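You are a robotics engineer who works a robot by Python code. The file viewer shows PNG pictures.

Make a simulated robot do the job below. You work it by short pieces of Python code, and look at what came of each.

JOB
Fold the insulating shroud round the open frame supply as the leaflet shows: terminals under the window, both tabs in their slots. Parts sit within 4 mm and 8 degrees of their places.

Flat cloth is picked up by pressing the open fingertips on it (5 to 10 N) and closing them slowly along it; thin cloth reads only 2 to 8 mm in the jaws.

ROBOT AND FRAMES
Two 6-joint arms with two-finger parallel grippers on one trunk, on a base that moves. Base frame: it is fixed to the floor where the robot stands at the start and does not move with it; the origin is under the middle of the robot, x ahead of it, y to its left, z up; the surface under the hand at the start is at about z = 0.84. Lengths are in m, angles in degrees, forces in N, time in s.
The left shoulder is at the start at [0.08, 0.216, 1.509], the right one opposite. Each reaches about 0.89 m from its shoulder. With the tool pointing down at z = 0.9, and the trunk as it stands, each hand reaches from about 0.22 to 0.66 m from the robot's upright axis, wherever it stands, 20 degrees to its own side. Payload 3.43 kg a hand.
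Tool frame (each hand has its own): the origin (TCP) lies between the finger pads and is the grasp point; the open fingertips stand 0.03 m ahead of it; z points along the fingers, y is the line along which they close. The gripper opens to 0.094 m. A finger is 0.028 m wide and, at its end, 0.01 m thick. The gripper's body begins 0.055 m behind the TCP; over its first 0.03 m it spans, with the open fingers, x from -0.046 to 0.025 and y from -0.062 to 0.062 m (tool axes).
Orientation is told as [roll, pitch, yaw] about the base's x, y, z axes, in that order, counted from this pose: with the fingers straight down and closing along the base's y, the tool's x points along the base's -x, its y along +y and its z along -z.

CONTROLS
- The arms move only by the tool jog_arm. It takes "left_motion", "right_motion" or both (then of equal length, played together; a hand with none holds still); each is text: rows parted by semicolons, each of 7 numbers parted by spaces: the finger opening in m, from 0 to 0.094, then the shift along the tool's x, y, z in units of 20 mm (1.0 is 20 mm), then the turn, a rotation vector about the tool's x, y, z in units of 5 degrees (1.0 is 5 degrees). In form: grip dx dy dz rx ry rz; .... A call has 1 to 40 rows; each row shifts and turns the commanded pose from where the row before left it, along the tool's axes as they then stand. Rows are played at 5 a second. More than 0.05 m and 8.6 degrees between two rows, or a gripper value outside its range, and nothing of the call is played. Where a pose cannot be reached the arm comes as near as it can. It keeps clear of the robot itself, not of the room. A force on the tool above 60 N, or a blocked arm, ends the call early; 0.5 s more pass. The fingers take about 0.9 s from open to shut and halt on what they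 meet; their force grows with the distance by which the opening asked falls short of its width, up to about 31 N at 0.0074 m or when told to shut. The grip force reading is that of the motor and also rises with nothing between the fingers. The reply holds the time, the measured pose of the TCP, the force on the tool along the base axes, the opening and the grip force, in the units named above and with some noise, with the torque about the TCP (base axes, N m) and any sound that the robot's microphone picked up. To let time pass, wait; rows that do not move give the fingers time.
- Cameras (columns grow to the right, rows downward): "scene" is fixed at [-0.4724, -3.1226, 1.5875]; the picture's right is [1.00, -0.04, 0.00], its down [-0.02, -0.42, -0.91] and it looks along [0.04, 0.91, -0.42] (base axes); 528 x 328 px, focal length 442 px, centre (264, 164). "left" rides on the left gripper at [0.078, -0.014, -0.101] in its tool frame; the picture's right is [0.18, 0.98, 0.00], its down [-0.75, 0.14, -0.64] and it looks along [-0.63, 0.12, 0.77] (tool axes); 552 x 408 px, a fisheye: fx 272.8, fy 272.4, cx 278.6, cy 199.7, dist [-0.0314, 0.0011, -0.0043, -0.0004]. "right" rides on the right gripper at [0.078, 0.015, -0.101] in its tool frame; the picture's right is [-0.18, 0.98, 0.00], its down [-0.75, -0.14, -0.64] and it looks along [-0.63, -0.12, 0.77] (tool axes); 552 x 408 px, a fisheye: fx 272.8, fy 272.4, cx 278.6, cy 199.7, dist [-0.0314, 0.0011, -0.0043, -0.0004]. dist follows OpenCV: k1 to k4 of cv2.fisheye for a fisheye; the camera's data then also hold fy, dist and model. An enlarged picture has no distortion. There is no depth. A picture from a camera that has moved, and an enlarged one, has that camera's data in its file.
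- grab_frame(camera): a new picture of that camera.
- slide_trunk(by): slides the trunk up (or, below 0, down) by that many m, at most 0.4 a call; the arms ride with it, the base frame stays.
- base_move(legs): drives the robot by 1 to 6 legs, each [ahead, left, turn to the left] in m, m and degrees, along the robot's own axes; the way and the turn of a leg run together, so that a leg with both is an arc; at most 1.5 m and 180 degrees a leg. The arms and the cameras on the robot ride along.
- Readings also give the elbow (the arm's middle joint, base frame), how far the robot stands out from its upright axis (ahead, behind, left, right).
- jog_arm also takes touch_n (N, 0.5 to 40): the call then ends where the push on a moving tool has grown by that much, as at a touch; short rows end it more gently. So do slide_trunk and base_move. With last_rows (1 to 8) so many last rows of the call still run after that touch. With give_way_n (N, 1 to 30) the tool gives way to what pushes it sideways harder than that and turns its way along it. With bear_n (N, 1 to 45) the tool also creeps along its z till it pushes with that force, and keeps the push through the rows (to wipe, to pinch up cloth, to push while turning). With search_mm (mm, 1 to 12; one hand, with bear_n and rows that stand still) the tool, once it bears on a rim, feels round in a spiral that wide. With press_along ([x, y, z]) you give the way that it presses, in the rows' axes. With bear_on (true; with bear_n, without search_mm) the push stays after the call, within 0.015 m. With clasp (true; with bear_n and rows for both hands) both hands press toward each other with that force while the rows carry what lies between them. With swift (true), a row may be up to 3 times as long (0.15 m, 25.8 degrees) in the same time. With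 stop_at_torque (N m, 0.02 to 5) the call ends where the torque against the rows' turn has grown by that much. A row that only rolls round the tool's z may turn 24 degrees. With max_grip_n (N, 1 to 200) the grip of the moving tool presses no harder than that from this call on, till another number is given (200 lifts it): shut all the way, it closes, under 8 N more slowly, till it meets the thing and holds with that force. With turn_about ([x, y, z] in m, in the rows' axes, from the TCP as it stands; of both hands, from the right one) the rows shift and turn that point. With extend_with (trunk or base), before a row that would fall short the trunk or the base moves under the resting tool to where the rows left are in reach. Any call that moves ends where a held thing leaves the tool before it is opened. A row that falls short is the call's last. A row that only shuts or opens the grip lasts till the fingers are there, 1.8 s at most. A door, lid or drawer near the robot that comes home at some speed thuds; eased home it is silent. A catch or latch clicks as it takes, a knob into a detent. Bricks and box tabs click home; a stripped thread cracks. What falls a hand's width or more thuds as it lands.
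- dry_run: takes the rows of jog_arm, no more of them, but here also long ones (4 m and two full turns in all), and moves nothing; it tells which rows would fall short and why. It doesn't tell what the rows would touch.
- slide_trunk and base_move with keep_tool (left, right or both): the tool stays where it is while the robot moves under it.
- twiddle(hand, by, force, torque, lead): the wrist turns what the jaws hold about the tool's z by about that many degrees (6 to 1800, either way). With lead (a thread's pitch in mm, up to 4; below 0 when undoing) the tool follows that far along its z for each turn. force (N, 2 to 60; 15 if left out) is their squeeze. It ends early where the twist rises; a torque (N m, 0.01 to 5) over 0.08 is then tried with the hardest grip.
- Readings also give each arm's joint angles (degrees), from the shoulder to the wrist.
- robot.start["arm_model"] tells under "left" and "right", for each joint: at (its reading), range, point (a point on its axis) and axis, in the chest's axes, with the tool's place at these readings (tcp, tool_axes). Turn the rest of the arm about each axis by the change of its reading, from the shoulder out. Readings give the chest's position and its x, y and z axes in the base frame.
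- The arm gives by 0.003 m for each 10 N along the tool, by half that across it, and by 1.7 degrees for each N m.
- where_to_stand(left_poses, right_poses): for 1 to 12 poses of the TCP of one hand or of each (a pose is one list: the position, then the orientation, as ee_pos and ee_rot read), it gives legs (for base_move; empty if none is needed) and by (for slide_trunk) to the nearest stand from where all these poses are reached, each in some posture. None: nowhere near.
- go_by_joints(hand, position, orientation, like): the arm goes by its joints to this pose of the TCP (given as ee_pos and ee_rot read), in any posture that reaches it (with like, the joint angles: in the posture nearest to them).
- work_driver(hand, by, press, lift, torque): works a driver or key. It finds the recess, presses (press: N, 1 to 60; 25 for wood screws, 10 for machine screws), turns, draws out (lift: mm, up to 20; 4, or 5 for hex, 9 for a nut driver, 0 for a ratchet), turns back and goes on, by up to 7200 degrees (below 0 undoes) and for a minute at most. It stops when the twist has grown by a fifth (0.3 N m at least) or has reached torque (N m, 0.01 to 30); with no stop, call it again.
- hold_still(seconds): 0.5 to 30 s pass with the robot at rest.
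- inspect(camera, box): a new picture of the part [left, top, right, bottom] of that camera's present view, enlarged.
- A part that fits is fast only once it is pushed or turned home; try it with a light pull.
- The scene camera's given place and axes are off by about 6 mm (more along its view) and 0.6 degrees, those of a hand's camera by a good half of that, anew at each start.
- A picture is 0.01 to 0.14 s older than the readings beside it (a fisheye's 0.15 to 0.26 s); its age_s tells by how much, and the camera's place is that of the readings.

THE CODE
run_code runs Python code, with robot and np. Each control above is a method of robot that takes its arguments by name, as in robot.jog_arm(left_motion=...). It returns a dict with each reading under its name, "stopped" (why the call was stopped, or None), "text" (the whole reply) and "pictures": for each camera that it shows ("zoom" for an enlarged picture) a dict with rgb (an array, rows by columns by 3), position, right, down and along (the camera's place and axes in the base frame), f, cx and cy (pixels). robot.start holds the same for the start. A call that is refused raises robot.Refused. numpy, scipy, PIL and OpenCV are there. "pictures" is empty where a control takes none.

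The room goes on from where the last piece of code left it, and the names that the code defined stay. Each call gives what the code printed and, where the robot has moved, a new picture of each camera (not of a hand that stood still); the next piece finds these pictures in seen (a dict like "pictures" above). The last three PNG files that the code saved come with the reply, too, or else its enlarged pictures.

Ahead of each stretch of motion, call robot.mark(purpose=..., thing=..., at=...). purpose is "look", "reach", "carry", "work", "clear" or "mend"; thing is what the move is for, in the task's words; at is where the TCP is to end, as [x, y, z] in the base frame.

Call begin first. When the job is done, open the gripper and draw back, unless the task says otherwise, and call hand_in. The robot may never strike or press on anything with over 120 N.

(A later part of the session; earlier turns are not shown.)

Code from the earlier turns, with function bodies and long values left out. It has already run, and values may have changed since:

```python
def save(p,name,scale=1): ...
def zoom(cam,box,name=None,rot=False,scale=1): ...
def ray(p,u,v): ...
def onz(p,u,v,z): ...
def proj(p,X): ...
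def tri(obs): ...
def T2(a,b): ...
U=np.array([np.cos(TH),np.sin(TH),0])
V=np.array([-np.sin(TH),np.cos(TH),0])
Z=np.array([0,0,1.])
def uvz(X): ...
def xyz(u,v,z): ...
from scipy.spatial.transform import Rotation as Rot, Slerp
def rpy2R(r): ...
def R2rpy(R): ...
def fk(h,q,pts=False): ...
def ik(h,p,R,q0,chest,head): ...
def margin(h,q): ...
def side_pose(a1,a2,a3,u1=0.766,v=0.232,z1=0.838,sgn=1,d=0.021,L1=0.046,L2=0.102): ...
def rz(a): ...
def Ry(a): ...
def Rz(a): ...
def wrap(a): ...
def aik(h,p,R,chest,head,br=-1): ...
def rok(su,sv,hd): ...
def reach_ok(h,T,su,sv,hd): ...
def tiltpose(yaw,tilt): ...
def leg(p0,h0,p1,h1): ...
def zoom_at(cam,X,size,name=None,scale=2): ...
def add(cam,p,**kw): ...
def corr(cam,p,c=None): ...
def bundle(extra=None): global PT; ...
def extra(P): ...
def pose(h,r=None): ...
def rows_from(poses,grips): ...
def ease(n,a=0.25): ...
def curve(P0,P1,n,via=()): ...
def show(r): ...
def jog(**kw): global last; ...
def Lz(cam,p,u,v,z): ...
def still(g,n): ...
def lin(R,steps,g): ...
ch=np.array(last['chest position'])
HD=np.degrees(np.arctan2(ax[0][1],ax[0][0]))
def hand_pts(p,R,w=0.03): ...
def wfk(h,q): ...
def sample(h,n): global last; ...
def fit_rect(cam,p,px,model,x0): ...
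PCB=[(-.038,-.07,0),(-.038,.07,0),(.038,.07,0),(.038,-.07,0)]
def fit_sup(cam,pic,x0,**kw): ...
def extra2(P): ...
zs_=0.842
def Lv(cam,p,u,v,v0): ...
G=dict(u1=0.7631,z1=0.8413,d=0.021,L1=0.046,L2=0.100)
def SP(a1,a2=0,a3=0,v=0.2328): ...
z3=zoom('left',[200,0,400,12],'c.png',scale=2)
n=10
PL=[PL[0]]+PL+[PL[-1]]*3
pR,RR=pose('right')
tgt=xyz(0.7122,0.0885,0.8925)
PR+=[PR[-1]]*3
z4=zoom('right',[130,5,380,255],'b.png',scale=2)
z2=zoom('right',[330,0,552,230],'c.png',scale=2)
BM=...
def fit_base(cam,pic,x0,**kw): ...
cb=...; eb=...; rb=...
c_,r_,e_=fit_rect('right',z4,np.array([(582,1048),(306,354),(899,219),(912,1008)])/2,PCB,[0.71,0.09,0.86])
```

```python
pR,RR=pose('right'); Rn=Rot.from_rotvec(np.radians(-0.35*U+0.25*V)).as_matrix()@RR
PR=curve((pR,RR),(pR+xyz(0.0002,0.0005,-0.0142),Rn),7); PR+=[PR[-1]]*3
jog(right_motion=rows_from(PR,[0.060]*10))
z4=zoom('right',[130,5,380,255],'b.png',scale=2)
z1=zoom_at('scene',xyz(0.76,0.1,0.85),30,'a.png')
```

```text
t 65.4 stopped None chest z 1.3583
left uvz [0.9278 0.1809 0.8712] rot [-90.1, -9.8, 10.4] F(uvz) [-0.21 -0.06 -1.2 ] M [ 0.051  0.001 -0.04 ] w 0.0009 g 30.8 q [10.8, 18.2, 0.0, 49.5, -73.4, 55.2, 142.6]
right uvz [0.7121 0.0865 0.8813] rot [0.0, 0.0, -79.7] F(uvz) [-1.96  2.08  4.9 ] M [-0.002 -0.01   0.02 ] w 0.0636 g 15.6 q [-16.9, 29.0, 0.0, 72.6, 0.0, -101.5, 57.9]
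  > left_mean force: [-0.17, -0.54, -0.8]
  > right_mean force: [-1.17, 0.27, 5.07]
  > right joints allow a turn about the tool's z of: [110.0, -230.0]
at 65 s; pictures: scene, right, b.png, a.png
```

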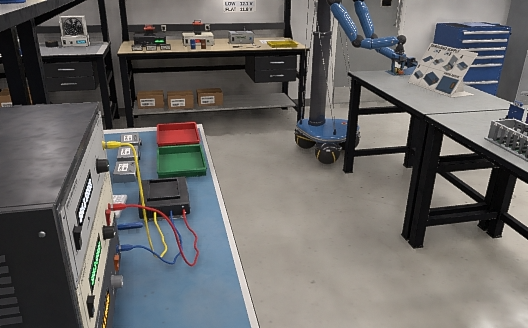

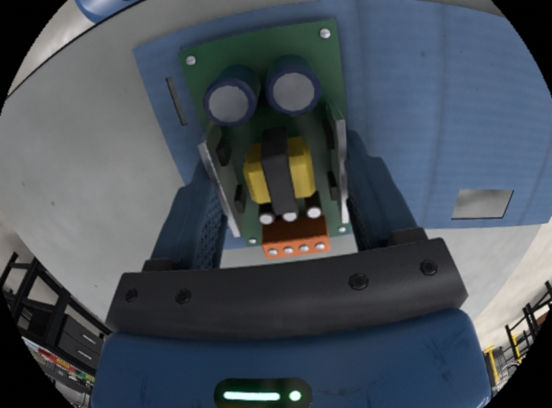

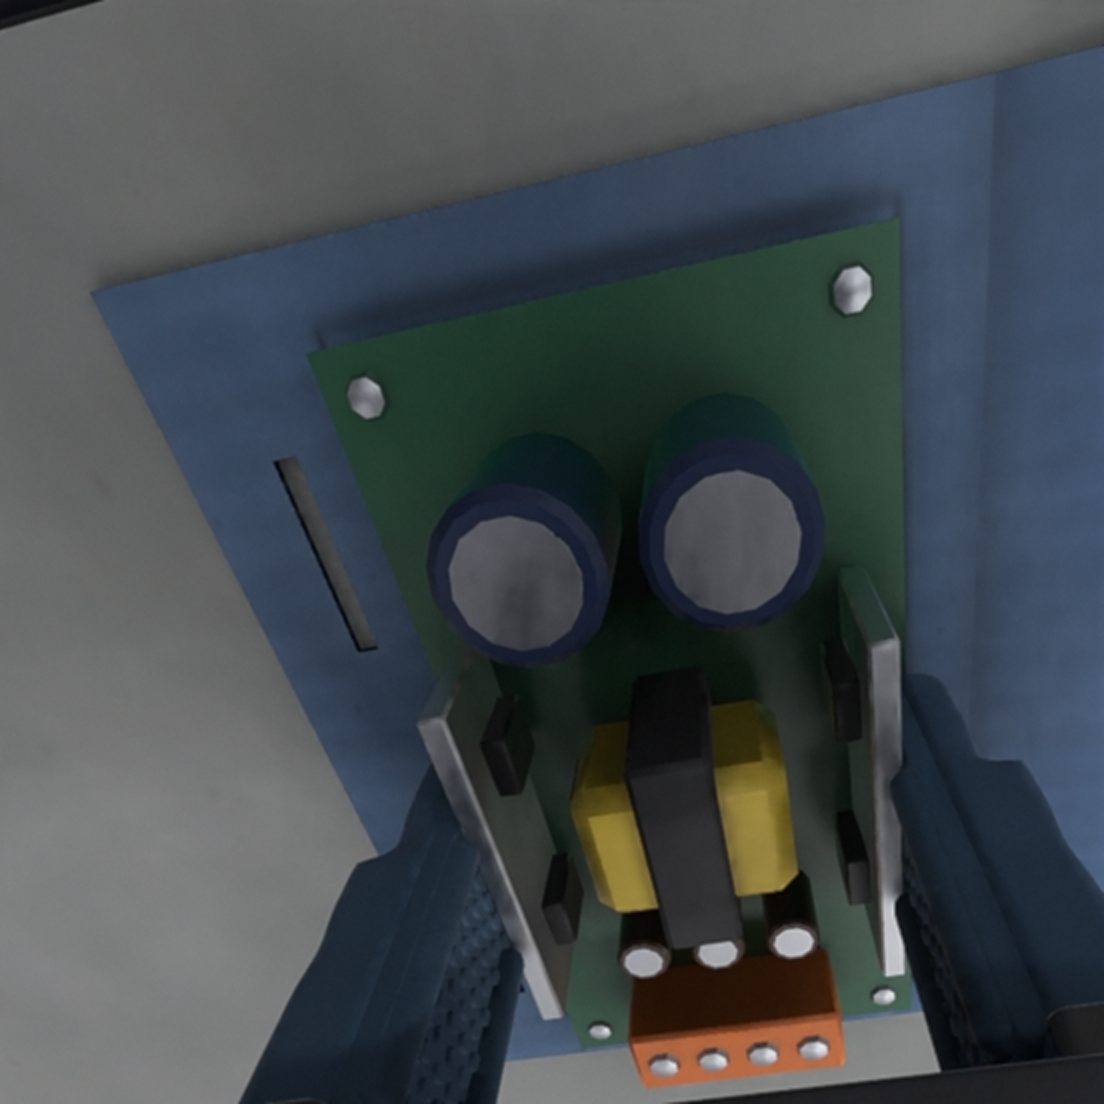

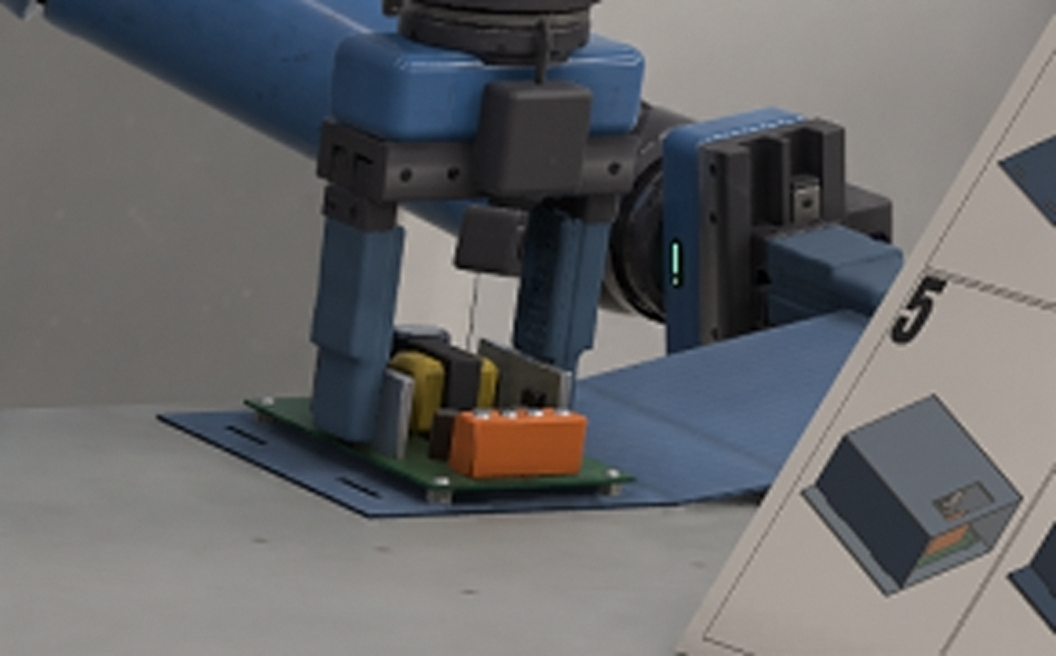

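```python
cb,rb,eb=fit_base('right',z4,[0.712,0.09,0.844],c1=(92,293),o1=(316,328),o2=(895,198),k1=(997,72),sa=(273,461),sb=(358,652),sc=(378,649),sd=(296,457)); print(cb,rb,eb)
c_,r_,e_=fit_rect('right',z4,np.array([(582,1048),(306,354),(899,219),(912,1008)])/2,PCB,[0.71,0.09,0.86]); print(c_,r_,e_,'k1',Lz('right',z4,997,72,zs_))
VG=0.1808
def fold_rows(a_from,a_to,n,off0=np.zeros(3),off1=np.zeros(3),tail=3,prof=None):
    P=[]
    for s in ease(n):
        a=np.array(a_from)+(np.array(a_to)-np.array(a_from))*(s if prof is None else np.array(prof(s))); p,R=SP(*a,v=VG); P.append((p+off0+(off1-off0)*s,R))
    return P+[P[-1]]*tail
robot.mark(purpose='work',thing='insulating shroud: fold the first wall up',at=SP(52,15,v=VG)[0].round(3).tolist())
P=fold_rows((9.5,0,0),(30,14,0),9,off0=0.0015*Z)
jog(left_motion=rows_from(P,[0.0]*(len(P)-1))); print(uvz(P[-1][0]))
z2=zoom('right',[300,0,552,250],'c.png',scale=2)
z1=zoom_at('scene',xyz(0.77,0.1,0.88),36,'a.png')
```

```text
[0.7146 0.0891 0.8441] [ 0.4533 -1.3568 -0.0005] 2.0805420504831886
[0.7143 0.088  0.8505] [ 0.2374 -0.1451  0.1023] 0.3719934501208968 k1 [0.7654 0.1691 0.842 ]
t 67.9 stopped None chest z 1.3583
left uvz [0.8892 0.1822 0.9493] rot [-90.2, -44.2, 10.8] F(uvz) [2.79 0.82 0.7 ] M [-0.037 -0.034  0.2  ] w 0.0009 g 31.0 q [7.4, 7.1, 0.0, 79.7, -87.0, 48.3, 131.4]
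right uvz [0.7125 0.0866 0.8813] rot [-0.1, -0.1, -79.3] F(uvz) [-1.22  0.02  4.5 ] M [0.005 0.03  0.13 ] w 0.0636 g 15.8 q [-16.9, 29.0, 0.0, 72.5, 0.0, -101.5, 57.6]
  > left_mean force: [2.16, 0.63, 0.96]
  > right_mean force: [-1.65, 0.11, 4.25]
  > left joints allow a turn about the tool's z of: [300.0, -40.0]
[0.89   0.1808 0.9484]
at 68 s; pictures: scene, left, c.png, a.png
```

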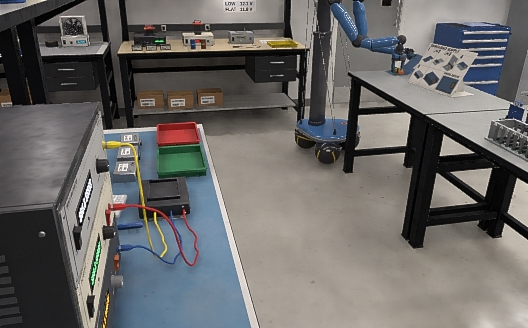

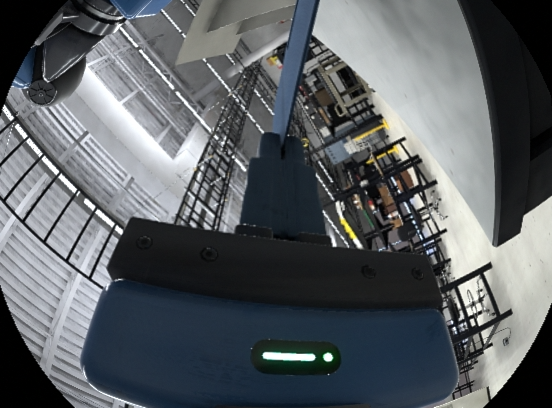

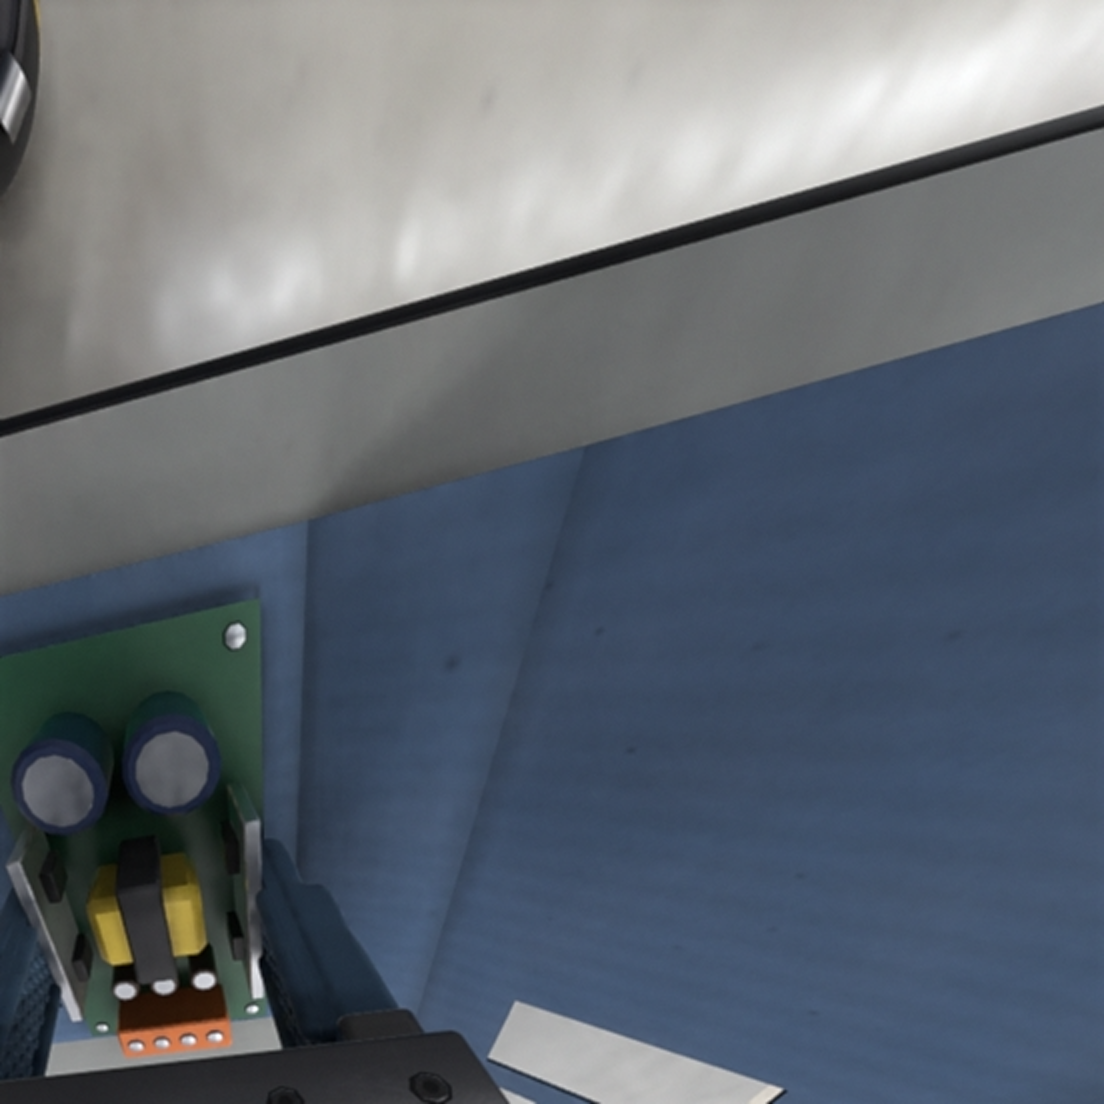

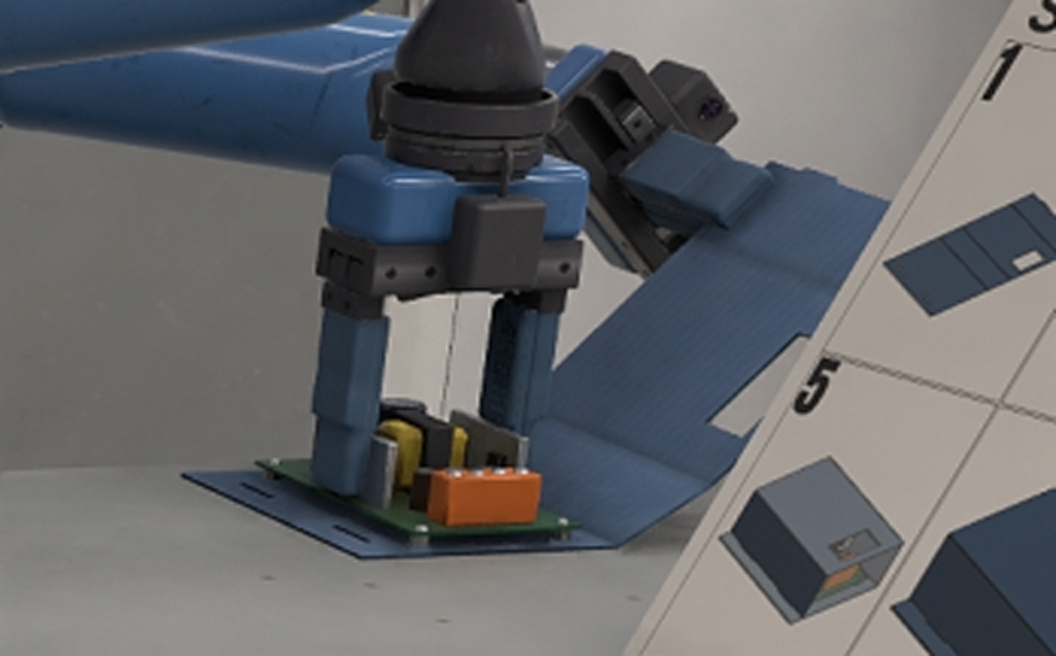

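```python
print([Lv('right',z2,*q,0.169) for q in [(308,520),(584,446),(1103,302)]])
P=fold_rows((30,14,0),(55,18,0),9,tail=6)
jog(left_motion=rows_from(P,[0.0]*(len(P)-1))); print(uvz(P[-1][0]))
z4=zoom('right',[130,5,380,255],'b.png',scale=2)
z2=zoom('right',[300,0,552,250],'c.png',scale=2)
z1=zoom_at('scene',xyz(0.77,0.1,0.9),40,'a.png')
def campose(h,p,R):
    s=1 if h=='right' else -1
    d=dict(robot.start['pictures'][h]); d.pop('rgb'); d['position']=p+R@np.array([0.078,s*0.015,-0.101]); d['right']=R@np.array([-s*0.185,0.983,0]); d['down']=R@np.array([-0.754,-s*0.141,-0.641]); d['along']=R@np.array([-0.63,-s*0.119,0.767]); return d
for t,y,tl in [((0.53,-0.02,0.905),-35,20),((0.53,0.0,0.905),-45,20),((0.53,0.02,0.905),-20,28),((0.53,-0.04,0.905),-70,10)]:
    p_,R_=xyz(*t),tiltpose(y+10.2,tl); c=campose('right',p_,R_)
    print(t,y,tl,aik('right',p_,R_,ch,HD).round(0),[proj(c,xyz(*x)).round(0) for x in [(0.664,0.047,0.842),(0.664,0.131,0.842),(0.664,0.009,0.887),(0.765,0.009,0.887),(0.664,0.169,0.887)]],hand_pts(p_,R_,0.094)[:,0].max().round(3))
```

```text
[array([0.7686, 0.169 , 0.824 ]), array([0.8084, 0.169 , 0.8574]), array([0.8353, 0.169 , 0.8946])]
t 71.0 stopped None chest z 1.3583
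left uvz [0.824  0.1812 0.9952] rot [-90.3, -73.3, 10.7] F(uvz) [3.26 1.75 2.8 ] M [-0.068 -0.039  0.02 ] w 0.0009 g 30.9 q [0.3, -0.8, 0.0, 97.5, -97.5, 41.6, 116.8]
right uvz [0.7126 0.0865 0.8813] rot [0.0, 0.0, -79.5] F(uvz) [-0.88 -0.35  3.8 ] M [0.013 0.018 0.05 ] w 0.0636 g 15.5 q [-16.9, 29.0, 0.0, 72.4, 0.0, -101.5, 57.8]
  > left_mean force: [2.03, 1.36, 4.07]
  > right_mean force: [0.15, -0.17, 4.21]
  > left joints allow a turn about the tool's z of: [290.0, -50.0]
[0.8249 0.1808 0.9947]
(0.53, -0.02, 0.905) -35 20 [ 10.  10.   0. 103.   8. -95. -22.] [array([436., 152.]), array([509., 112.]), array([415., 214.]), array([440., 238.]), array([564., 135.])] 0.586
(0.53, 0.0, 0.905) -45 20 [  7.   6.   0. 107.   4. -94. -10.] [array([436., 145.]), array([508.,  94.]), array([417., 212.]), array([455., 231.]), array([568., 113.])] 0.591
(0.53, 0.02, 0.905) -20 28 [ 12.   2.   0. 110.  18. -91. -37.] [array([365., 169.]), array([445., 145.]), array([337., 223.]), array([360., 240.]), array([496., 178.])] 0.574
(0.53, -0.04, 0.905) -70 10 [   7.   17.    0.   95.   -2. -102.   13.] [array([488.,  60.]), array([517., -26.]), array([501., 140.]), array([552., 166.]), array([556., -35.])] 0.6
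at 71 s; pictures: scene, left, b.png, c.png, a.png
```

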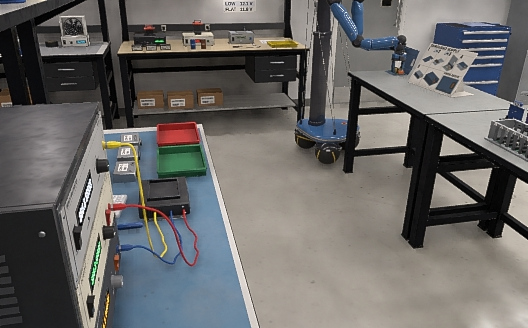

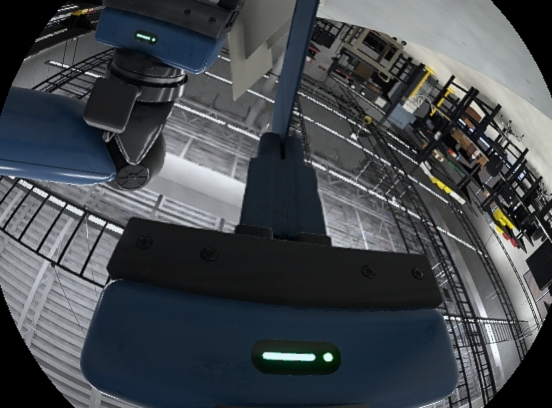

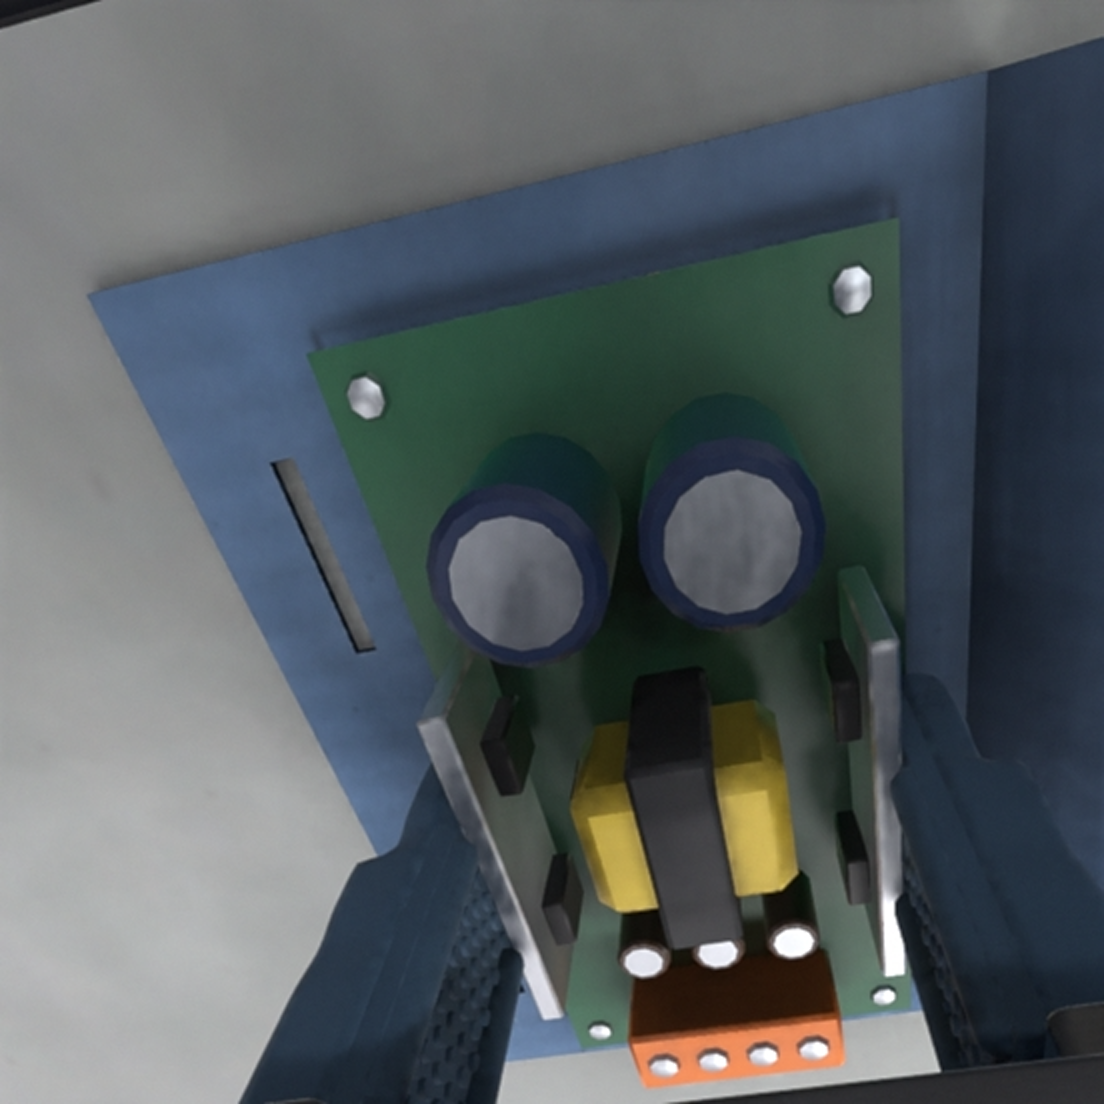

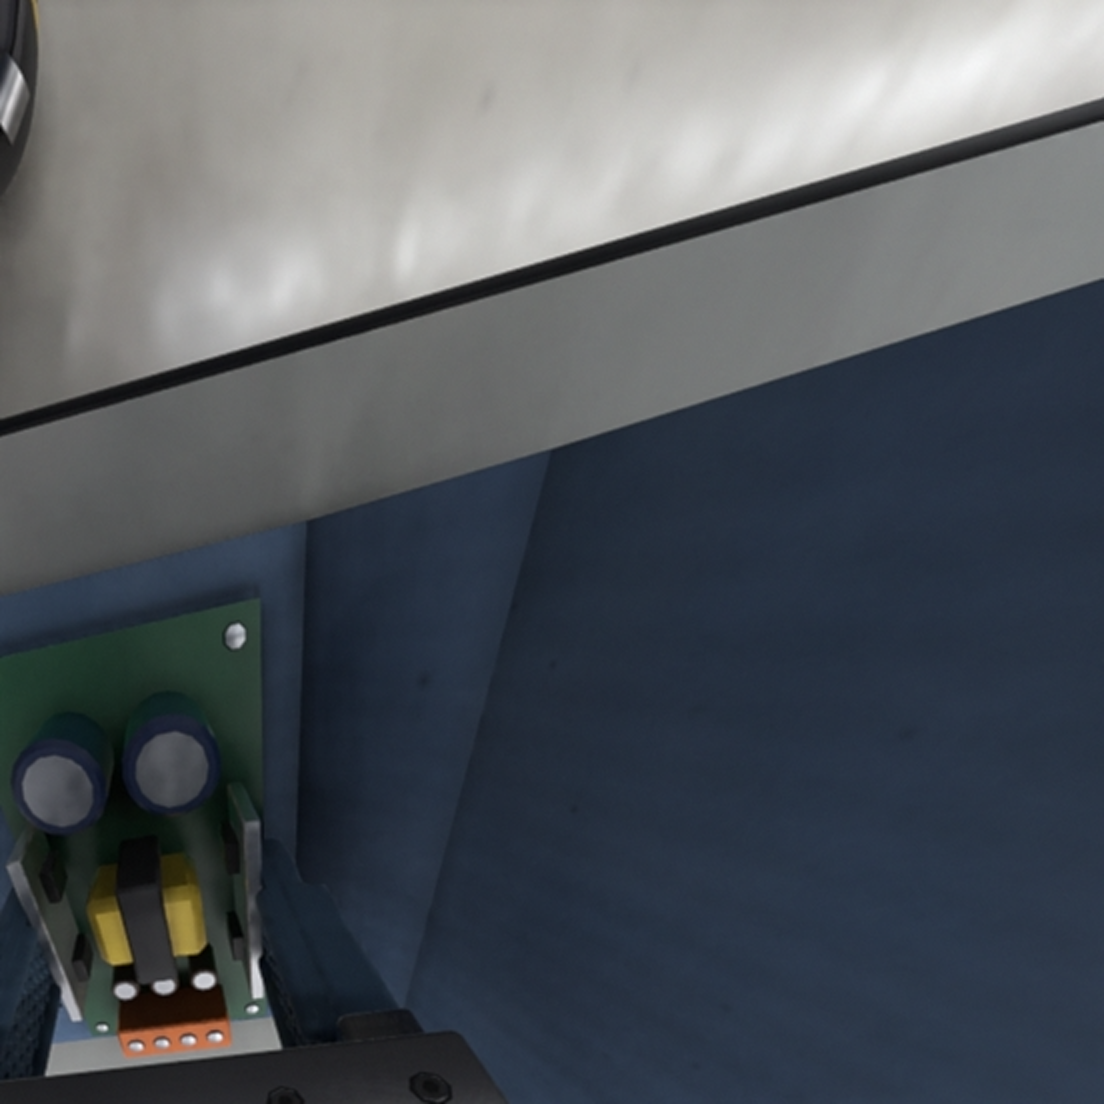

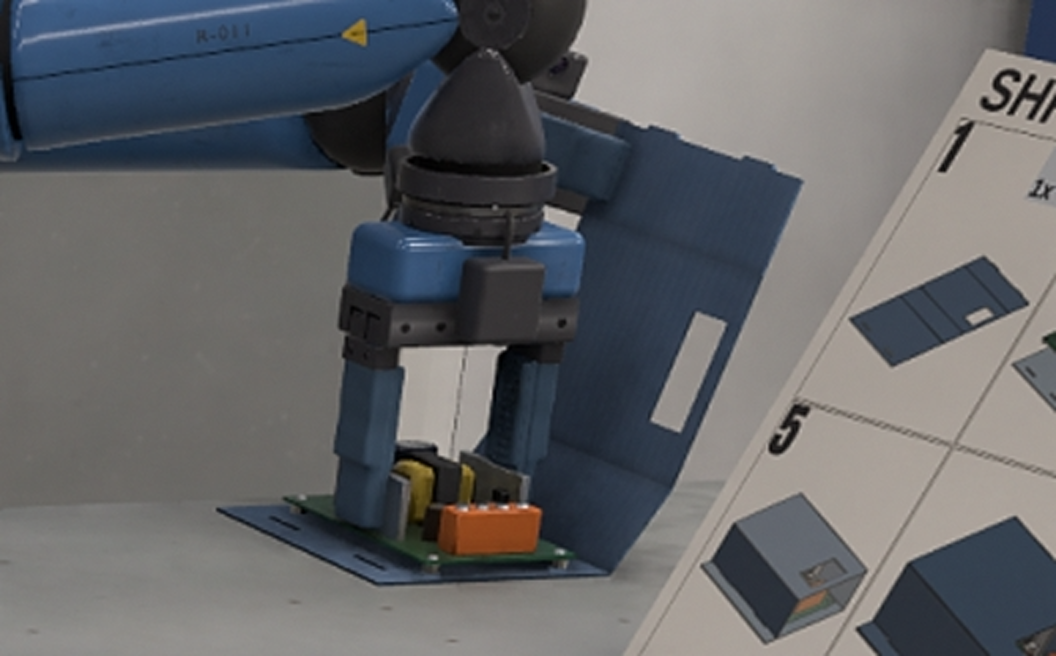

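```python
pR,RR=pose('right'); up=(pR+xyz(-0.001,0,0.033),RR); park=(xyz(0.525,-0.005,0.912),tiltpose(-40+10.2,20))
PR=[(pR,RR)]*3+[(pR+(up[0]-pR)*s,RR) for s in (0.15,0.45,0.8)]
PR+=curve(PR[-1],park,12,via=[PR[-1][0]+xyz(0,0,0.03),xyz(0.62,0.05,0.925)])[1:]
n=len(PR)-1
Rl=pose('left')[1]; dL=xyz(0.0009,0.0008,0.0003)
mL=lin(Rl,[dL/2,dL/2]+[0*Z]*(n-2),0.0); mR=rows_from(PR,[0.078]*n)
for p_,R_ in PR[4:12]: print(uvz(p_),hand_pts(p_,R_,0.078)[:4,2].min().round(4),aik('right',p_,R_,ch,HD).round(0))
dr=robot.dry_run(left_motion=mL,right_motion=mR)['text']; print(dr)
if dr.startswith('every'):
    robot.mark(purpose='clear',thing='open frame supply',at=park[0].round(3).tolist())
    jog(left_motion=mL,right_motion=mR); G['u1']+=0.0009; G['z1']+=0.0003; VG+=0.0008
    z2=zoom_at('right',xyz(0.69,0.088,0.86),150,'c.png')
    z1=zoom_at('scene',xyz(0.77,0.1,0.9),40,'a.png')
```

```text
[0.7121 0.0865 0.8962] 0.8662 [ -17.   29.    0.   74.    0. -104.   58.]
[0.7118 0.0865 0.9077] 0.8777 [ -17.   30.    0.   76.    0. -106.   58.]
[0.7116 0.0864 0.9101] 0.8798 [ -17.   29.    0.   77.   -0. -106.   56.]
[0.7096 0.0856 0.9148] 0.8838 [ -17.   29.    0.   79.   -1. -106.   53.]
[0.7027 0.0828 0.9204] 0.8884 [ -17.   27.    0.   83.   -2. -106.   48.]
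[0.6906 0.0776 0.9241] 0.8913 [ -16.   25.    0.   87.   -3. -106.   41.]
[0.6741 0.0704 0.9259] 0.8925 [ -14.   22.    0.   91.   -3. -106.   34.]
[0.654  0.0614 0.926 ] 0.8921 [ -12.   19.    0.   95.   -3. -105.   27.]
every row is in reach
t 76.3 stopped None chest z 1.3583
left uvz [0.8253 0.1805 0.9948] rot [-90.2, -73.0, 10.6] F(uvz) [1.64 1.23 1.4 ] M [-0.049  0.009  0.02 ] w 0.0009 g 30.8 q [0.5, -0.7, 0.0, 97.2, -97.3, 41.8, 116.8]
right uvz [ 0.5231 -0.0019  0.911 ] rot [-0.5, -20.2, -29.8] F(uvz) [ 0.77 -0.24 -0.7 ] M [ 0.025  0.026 -0.01 ] w 0.078 g 0.1 q [8.7, 6.3, 0.0, 108.8, 5.5, -95.7, -16.0]
  > left joints allow a turn about the tool's z of: [290.0, -50.0]
  > right joints allow a turn about the tool's z of: [180.0, -150.0]
at 76 s; pictures: scene, right, c.png, a.png
```

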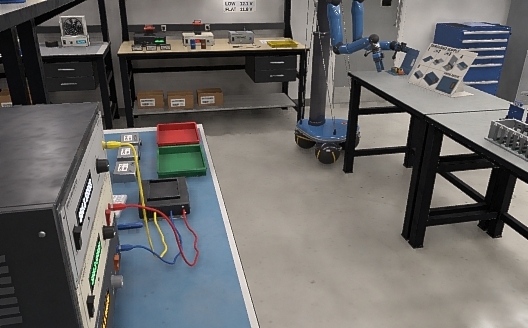

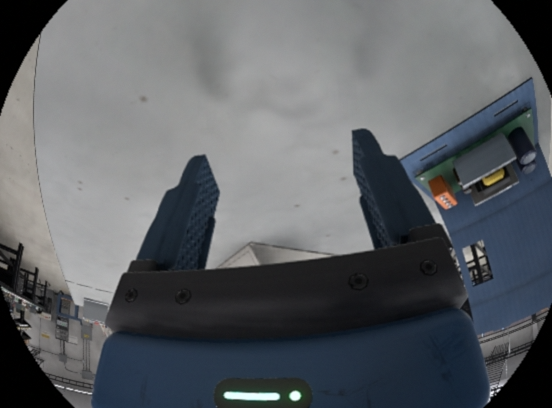

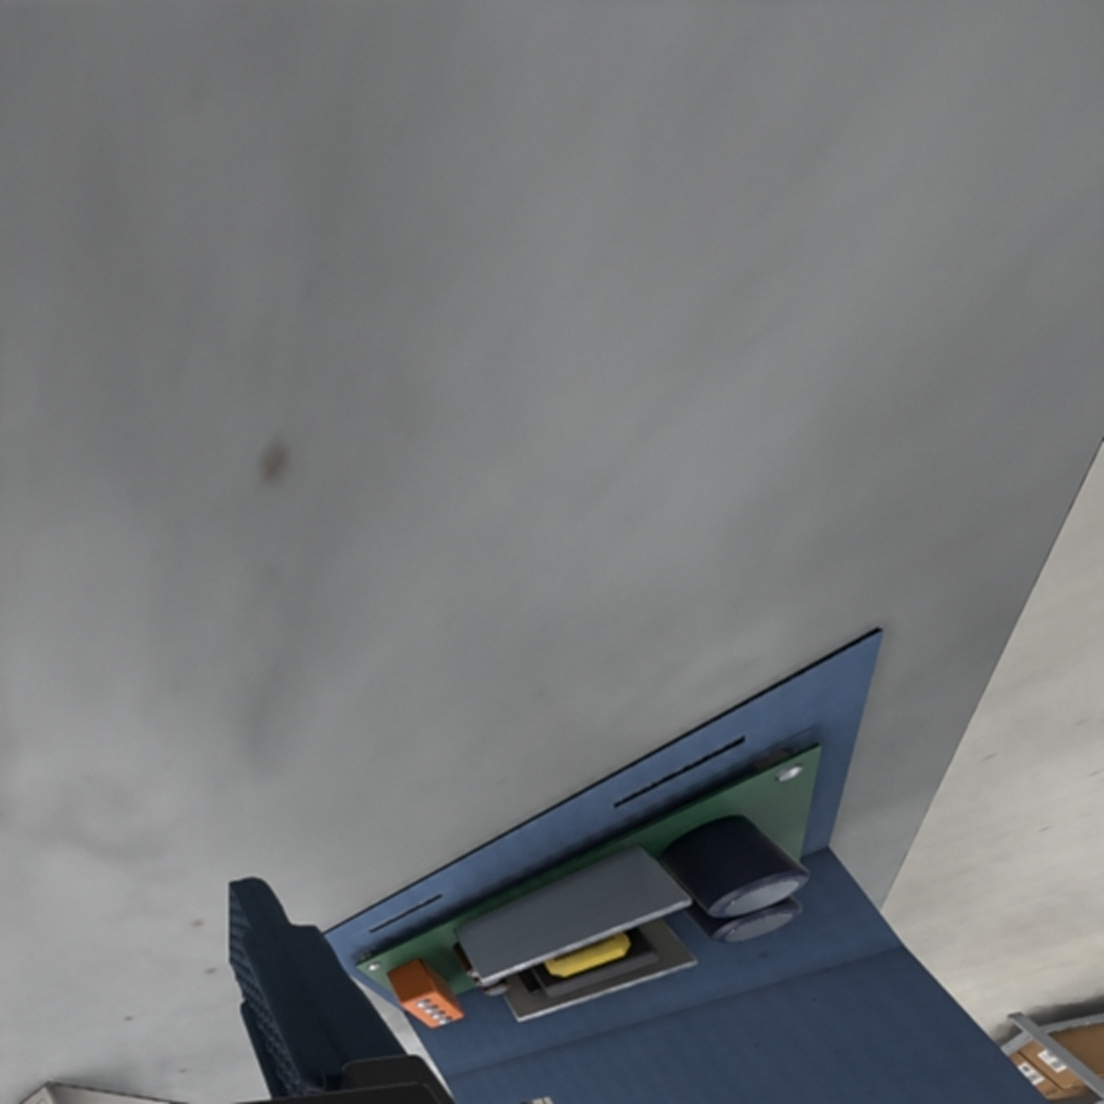

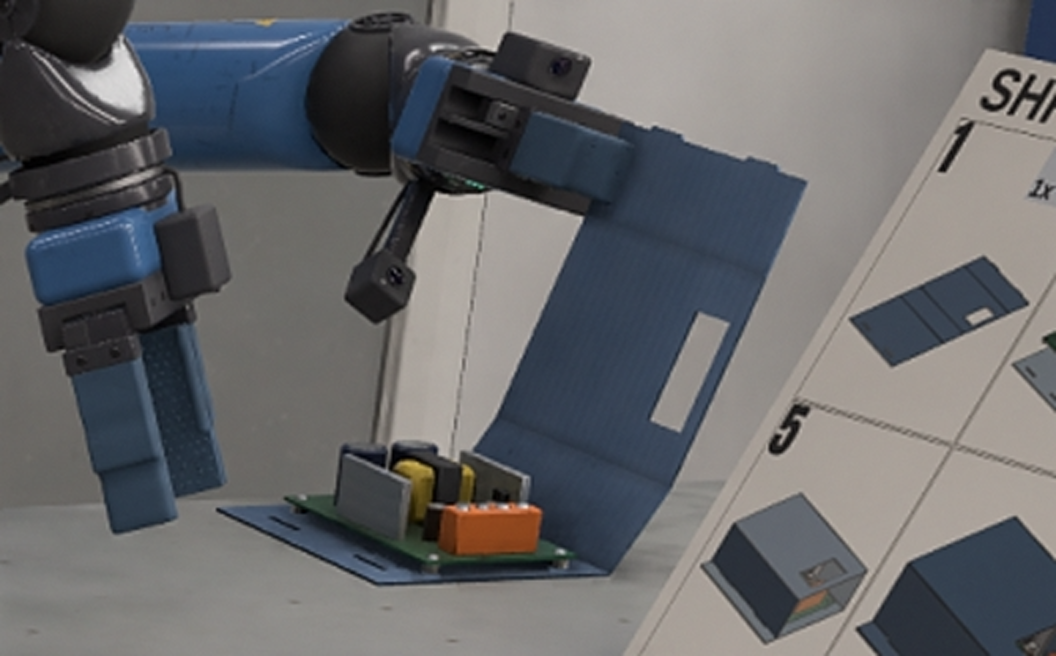

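```python
BX1=[488,85,535,132]; BX2=[405,135,455,185]
refA=zoom('right',BX1); refB=zoom('right',BX2)
P=fold_rows((55,18,0),(92,26,0),12,tail=3); m=rows_from(P,[0.0]*(len(P)-1))
Pall=P+fold_rows((92,26,0),(90,87,0),10,tail=0)[1:]+fold_rows((90,87,0),(90,84,102),8,tail=0)[1:]
dr=robot.dry_run(left_motion=rows_from(Pall,[0.0]*(len(Pall)-1)))['text']; print(dr)
if dr.startswith('every'):
    robot.mark(purpose='work',thing='insulating shroud: fold the first wall up',at=P[-1][0].round(3).tolist())
    jog(left_motion=m); print(uvz(P[-1][0]))
    zA=zoom('right',BX1); zB=zoom('right',BX2); save(np.vstack([np.hstack([refB['rgb'],refA['rgb']]),np.hstack([zB['rgb'],zA['rgb']])]),'b.png')
    z1=zoom_at('scene',xyz(0.77,0.1,0.9),40,'a.png')
```

```text
every row is in reach
t 79.3 stopped None chest z 1.3583
left uvz [0.7043 0.182  0.9953] rot [90.0, -61.7, -169.7] F(uvz) [-1.08  0.19  3.6 ] M [-0.037 -0.034  0.01 ] w 0.0009 g 31.0 q [-17.9, -11.0, 0.0, 107.5, -104.8, 23.8, 77.9]
right uvz [ 0.5226 -0.0021  0.9109] rot [-0.5, -20.2, -29.8] F(uvz) [-0.43 -0.13  1.  ] M [ 0.035  0.024 -0.01 ] w 0.078 g 0.0 q [8.7, 6.3, 0.0, 108.8, 5.5, -95.7, -15.9]
  > left_mean force: [-1.32, 0.27, 4.12]
  > right_mean force: [-0.12, 0.01, -0.11]
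  > left joints allow a turn about the tool's z of: [250.0, -90.0]
[0.7056 0.1816 0.9944]
at 79 s; pictures: scene, left, b.png, a.png
```

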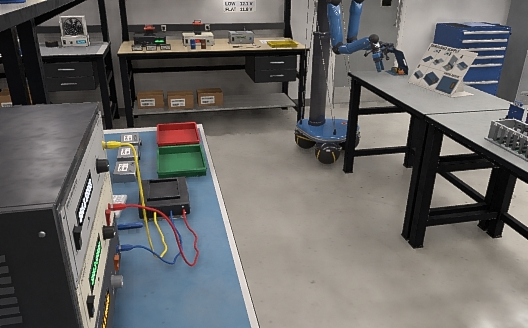

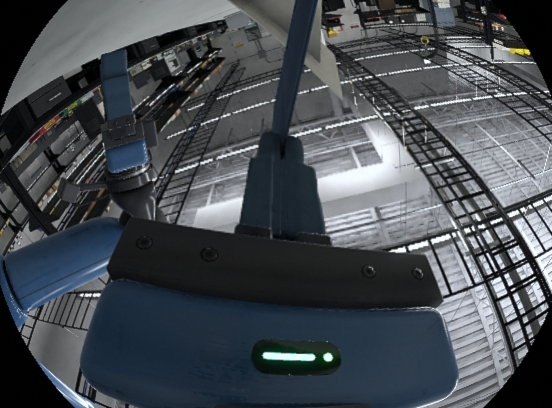

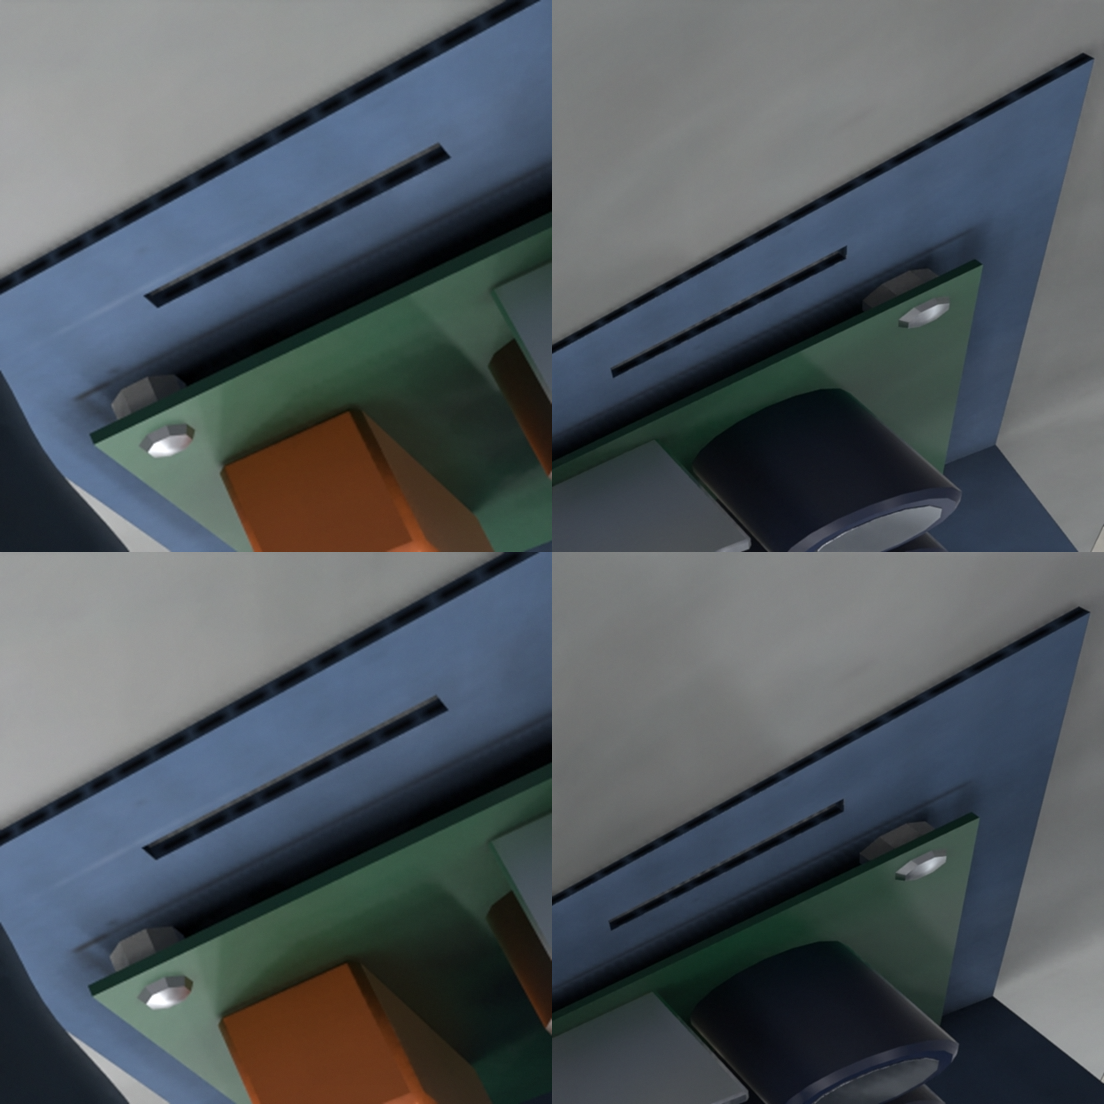

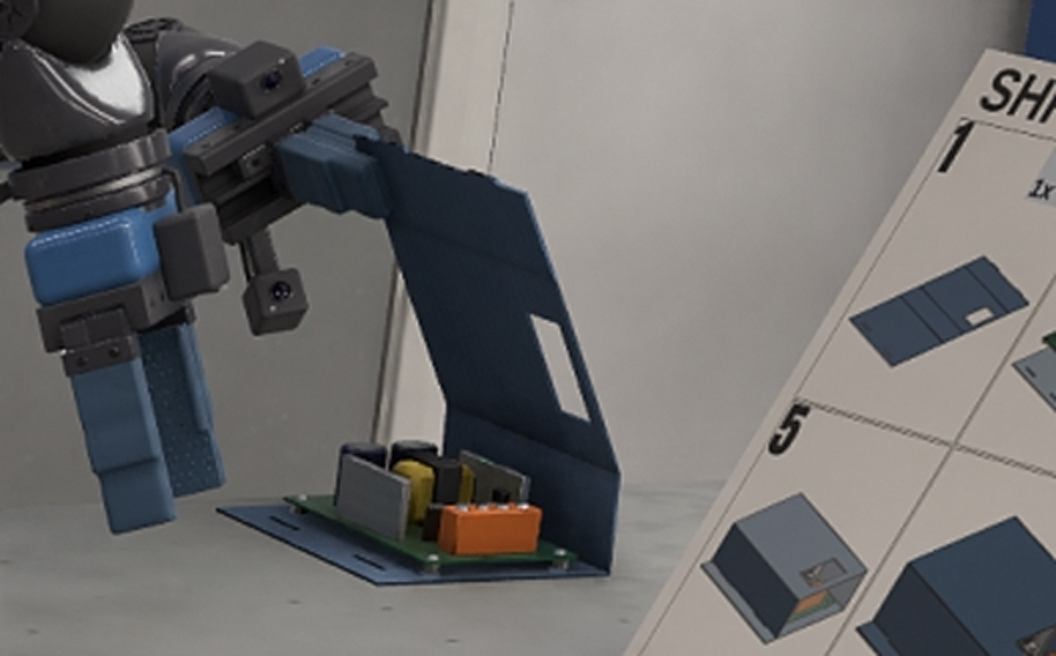

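```python
def ang(a,b): return round(float(np.degrees(np.arctan2(b[2]-a[2],b[0]-a[0]))),1),round(float(np.hypot(b[2]-a[2],b[0]-a[0])),4)
pts=[Lv('scene',z1,*q,0.009) for q in [(378,583),(610,574),(619,474),(551,277),(526,190)]]; print(pts,[ang(a,b) for a,b in zip(pts[:-1],pts[1:])])
P=fold_rows((92,26,0),(91,88,0),14,tail=4)
robot.mark(purpose='work',thing='insulating shroud: fold the roof over the supply',at=P[-1][0].round(3).tolist())
jog(left_motion=rows_from(P,[0.0]*(len(P)-1))); print(uvz(P[-1][0]))
zA=zoom('right',BX1); zB=zoom('right',BX2); save(np.vstack([np.hstack([refB['rgb'],refA['rgb']]),np.hstack([zB['rgb'],zA['rgb']])]),'b.png')
z1=zoom_at('scene',xyz(0.70,0.08,0.87),26,'a.png')
```

```text
[array([0.6535, 0.009 , 0.8111]), array([0.7703, 0.009 , 0.8092]), array([0.768 , 0.009 , 0.8555]), array([0.7206, 0.009 , 0.9469]), array([0.7025, 0.009 , 0.9863])] [(-0.9, 0.1169), (92.9, 0.0463), (117.4, 0.1029), (114.6, 0.0434)]
t 83.0 stopped None chest z 1.3582
left uvz [0.6434 0.1797 0.8876] rot [89.9, -0.9, -169.7] F(uvz) [-0.46  0.29  0.8 ] M [-0.096 -0.023  0.05 ] w 0.0009 g 31.1 q [-30.3, -11.1, 0.0, 88.2, -40.7, 16.7, -49.7]
right uvz [ 0.523  -0.0022  0.9107] rot [-0.5, -20.2, -29.8] F(uvz) [ 0.29 -0.66  0.4 ] M [ 0.038 -0.017  0.02 ] w 0.078 g 0.0 q [8.7, 6.3, 0.0, 108.8, 5.5, -95.7, -15.9]
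  > left_mean force: [-0.17, 0.36, 0.84]
  > right_mean force: [-0.05, 0.11, 0.33]
  > left joints allow a turn about the tool's z of: [120.0, -220.0]
[0.6422 0.1816 0.8897]
at 83 s; pictures: scene, left, b.png, a.png
```

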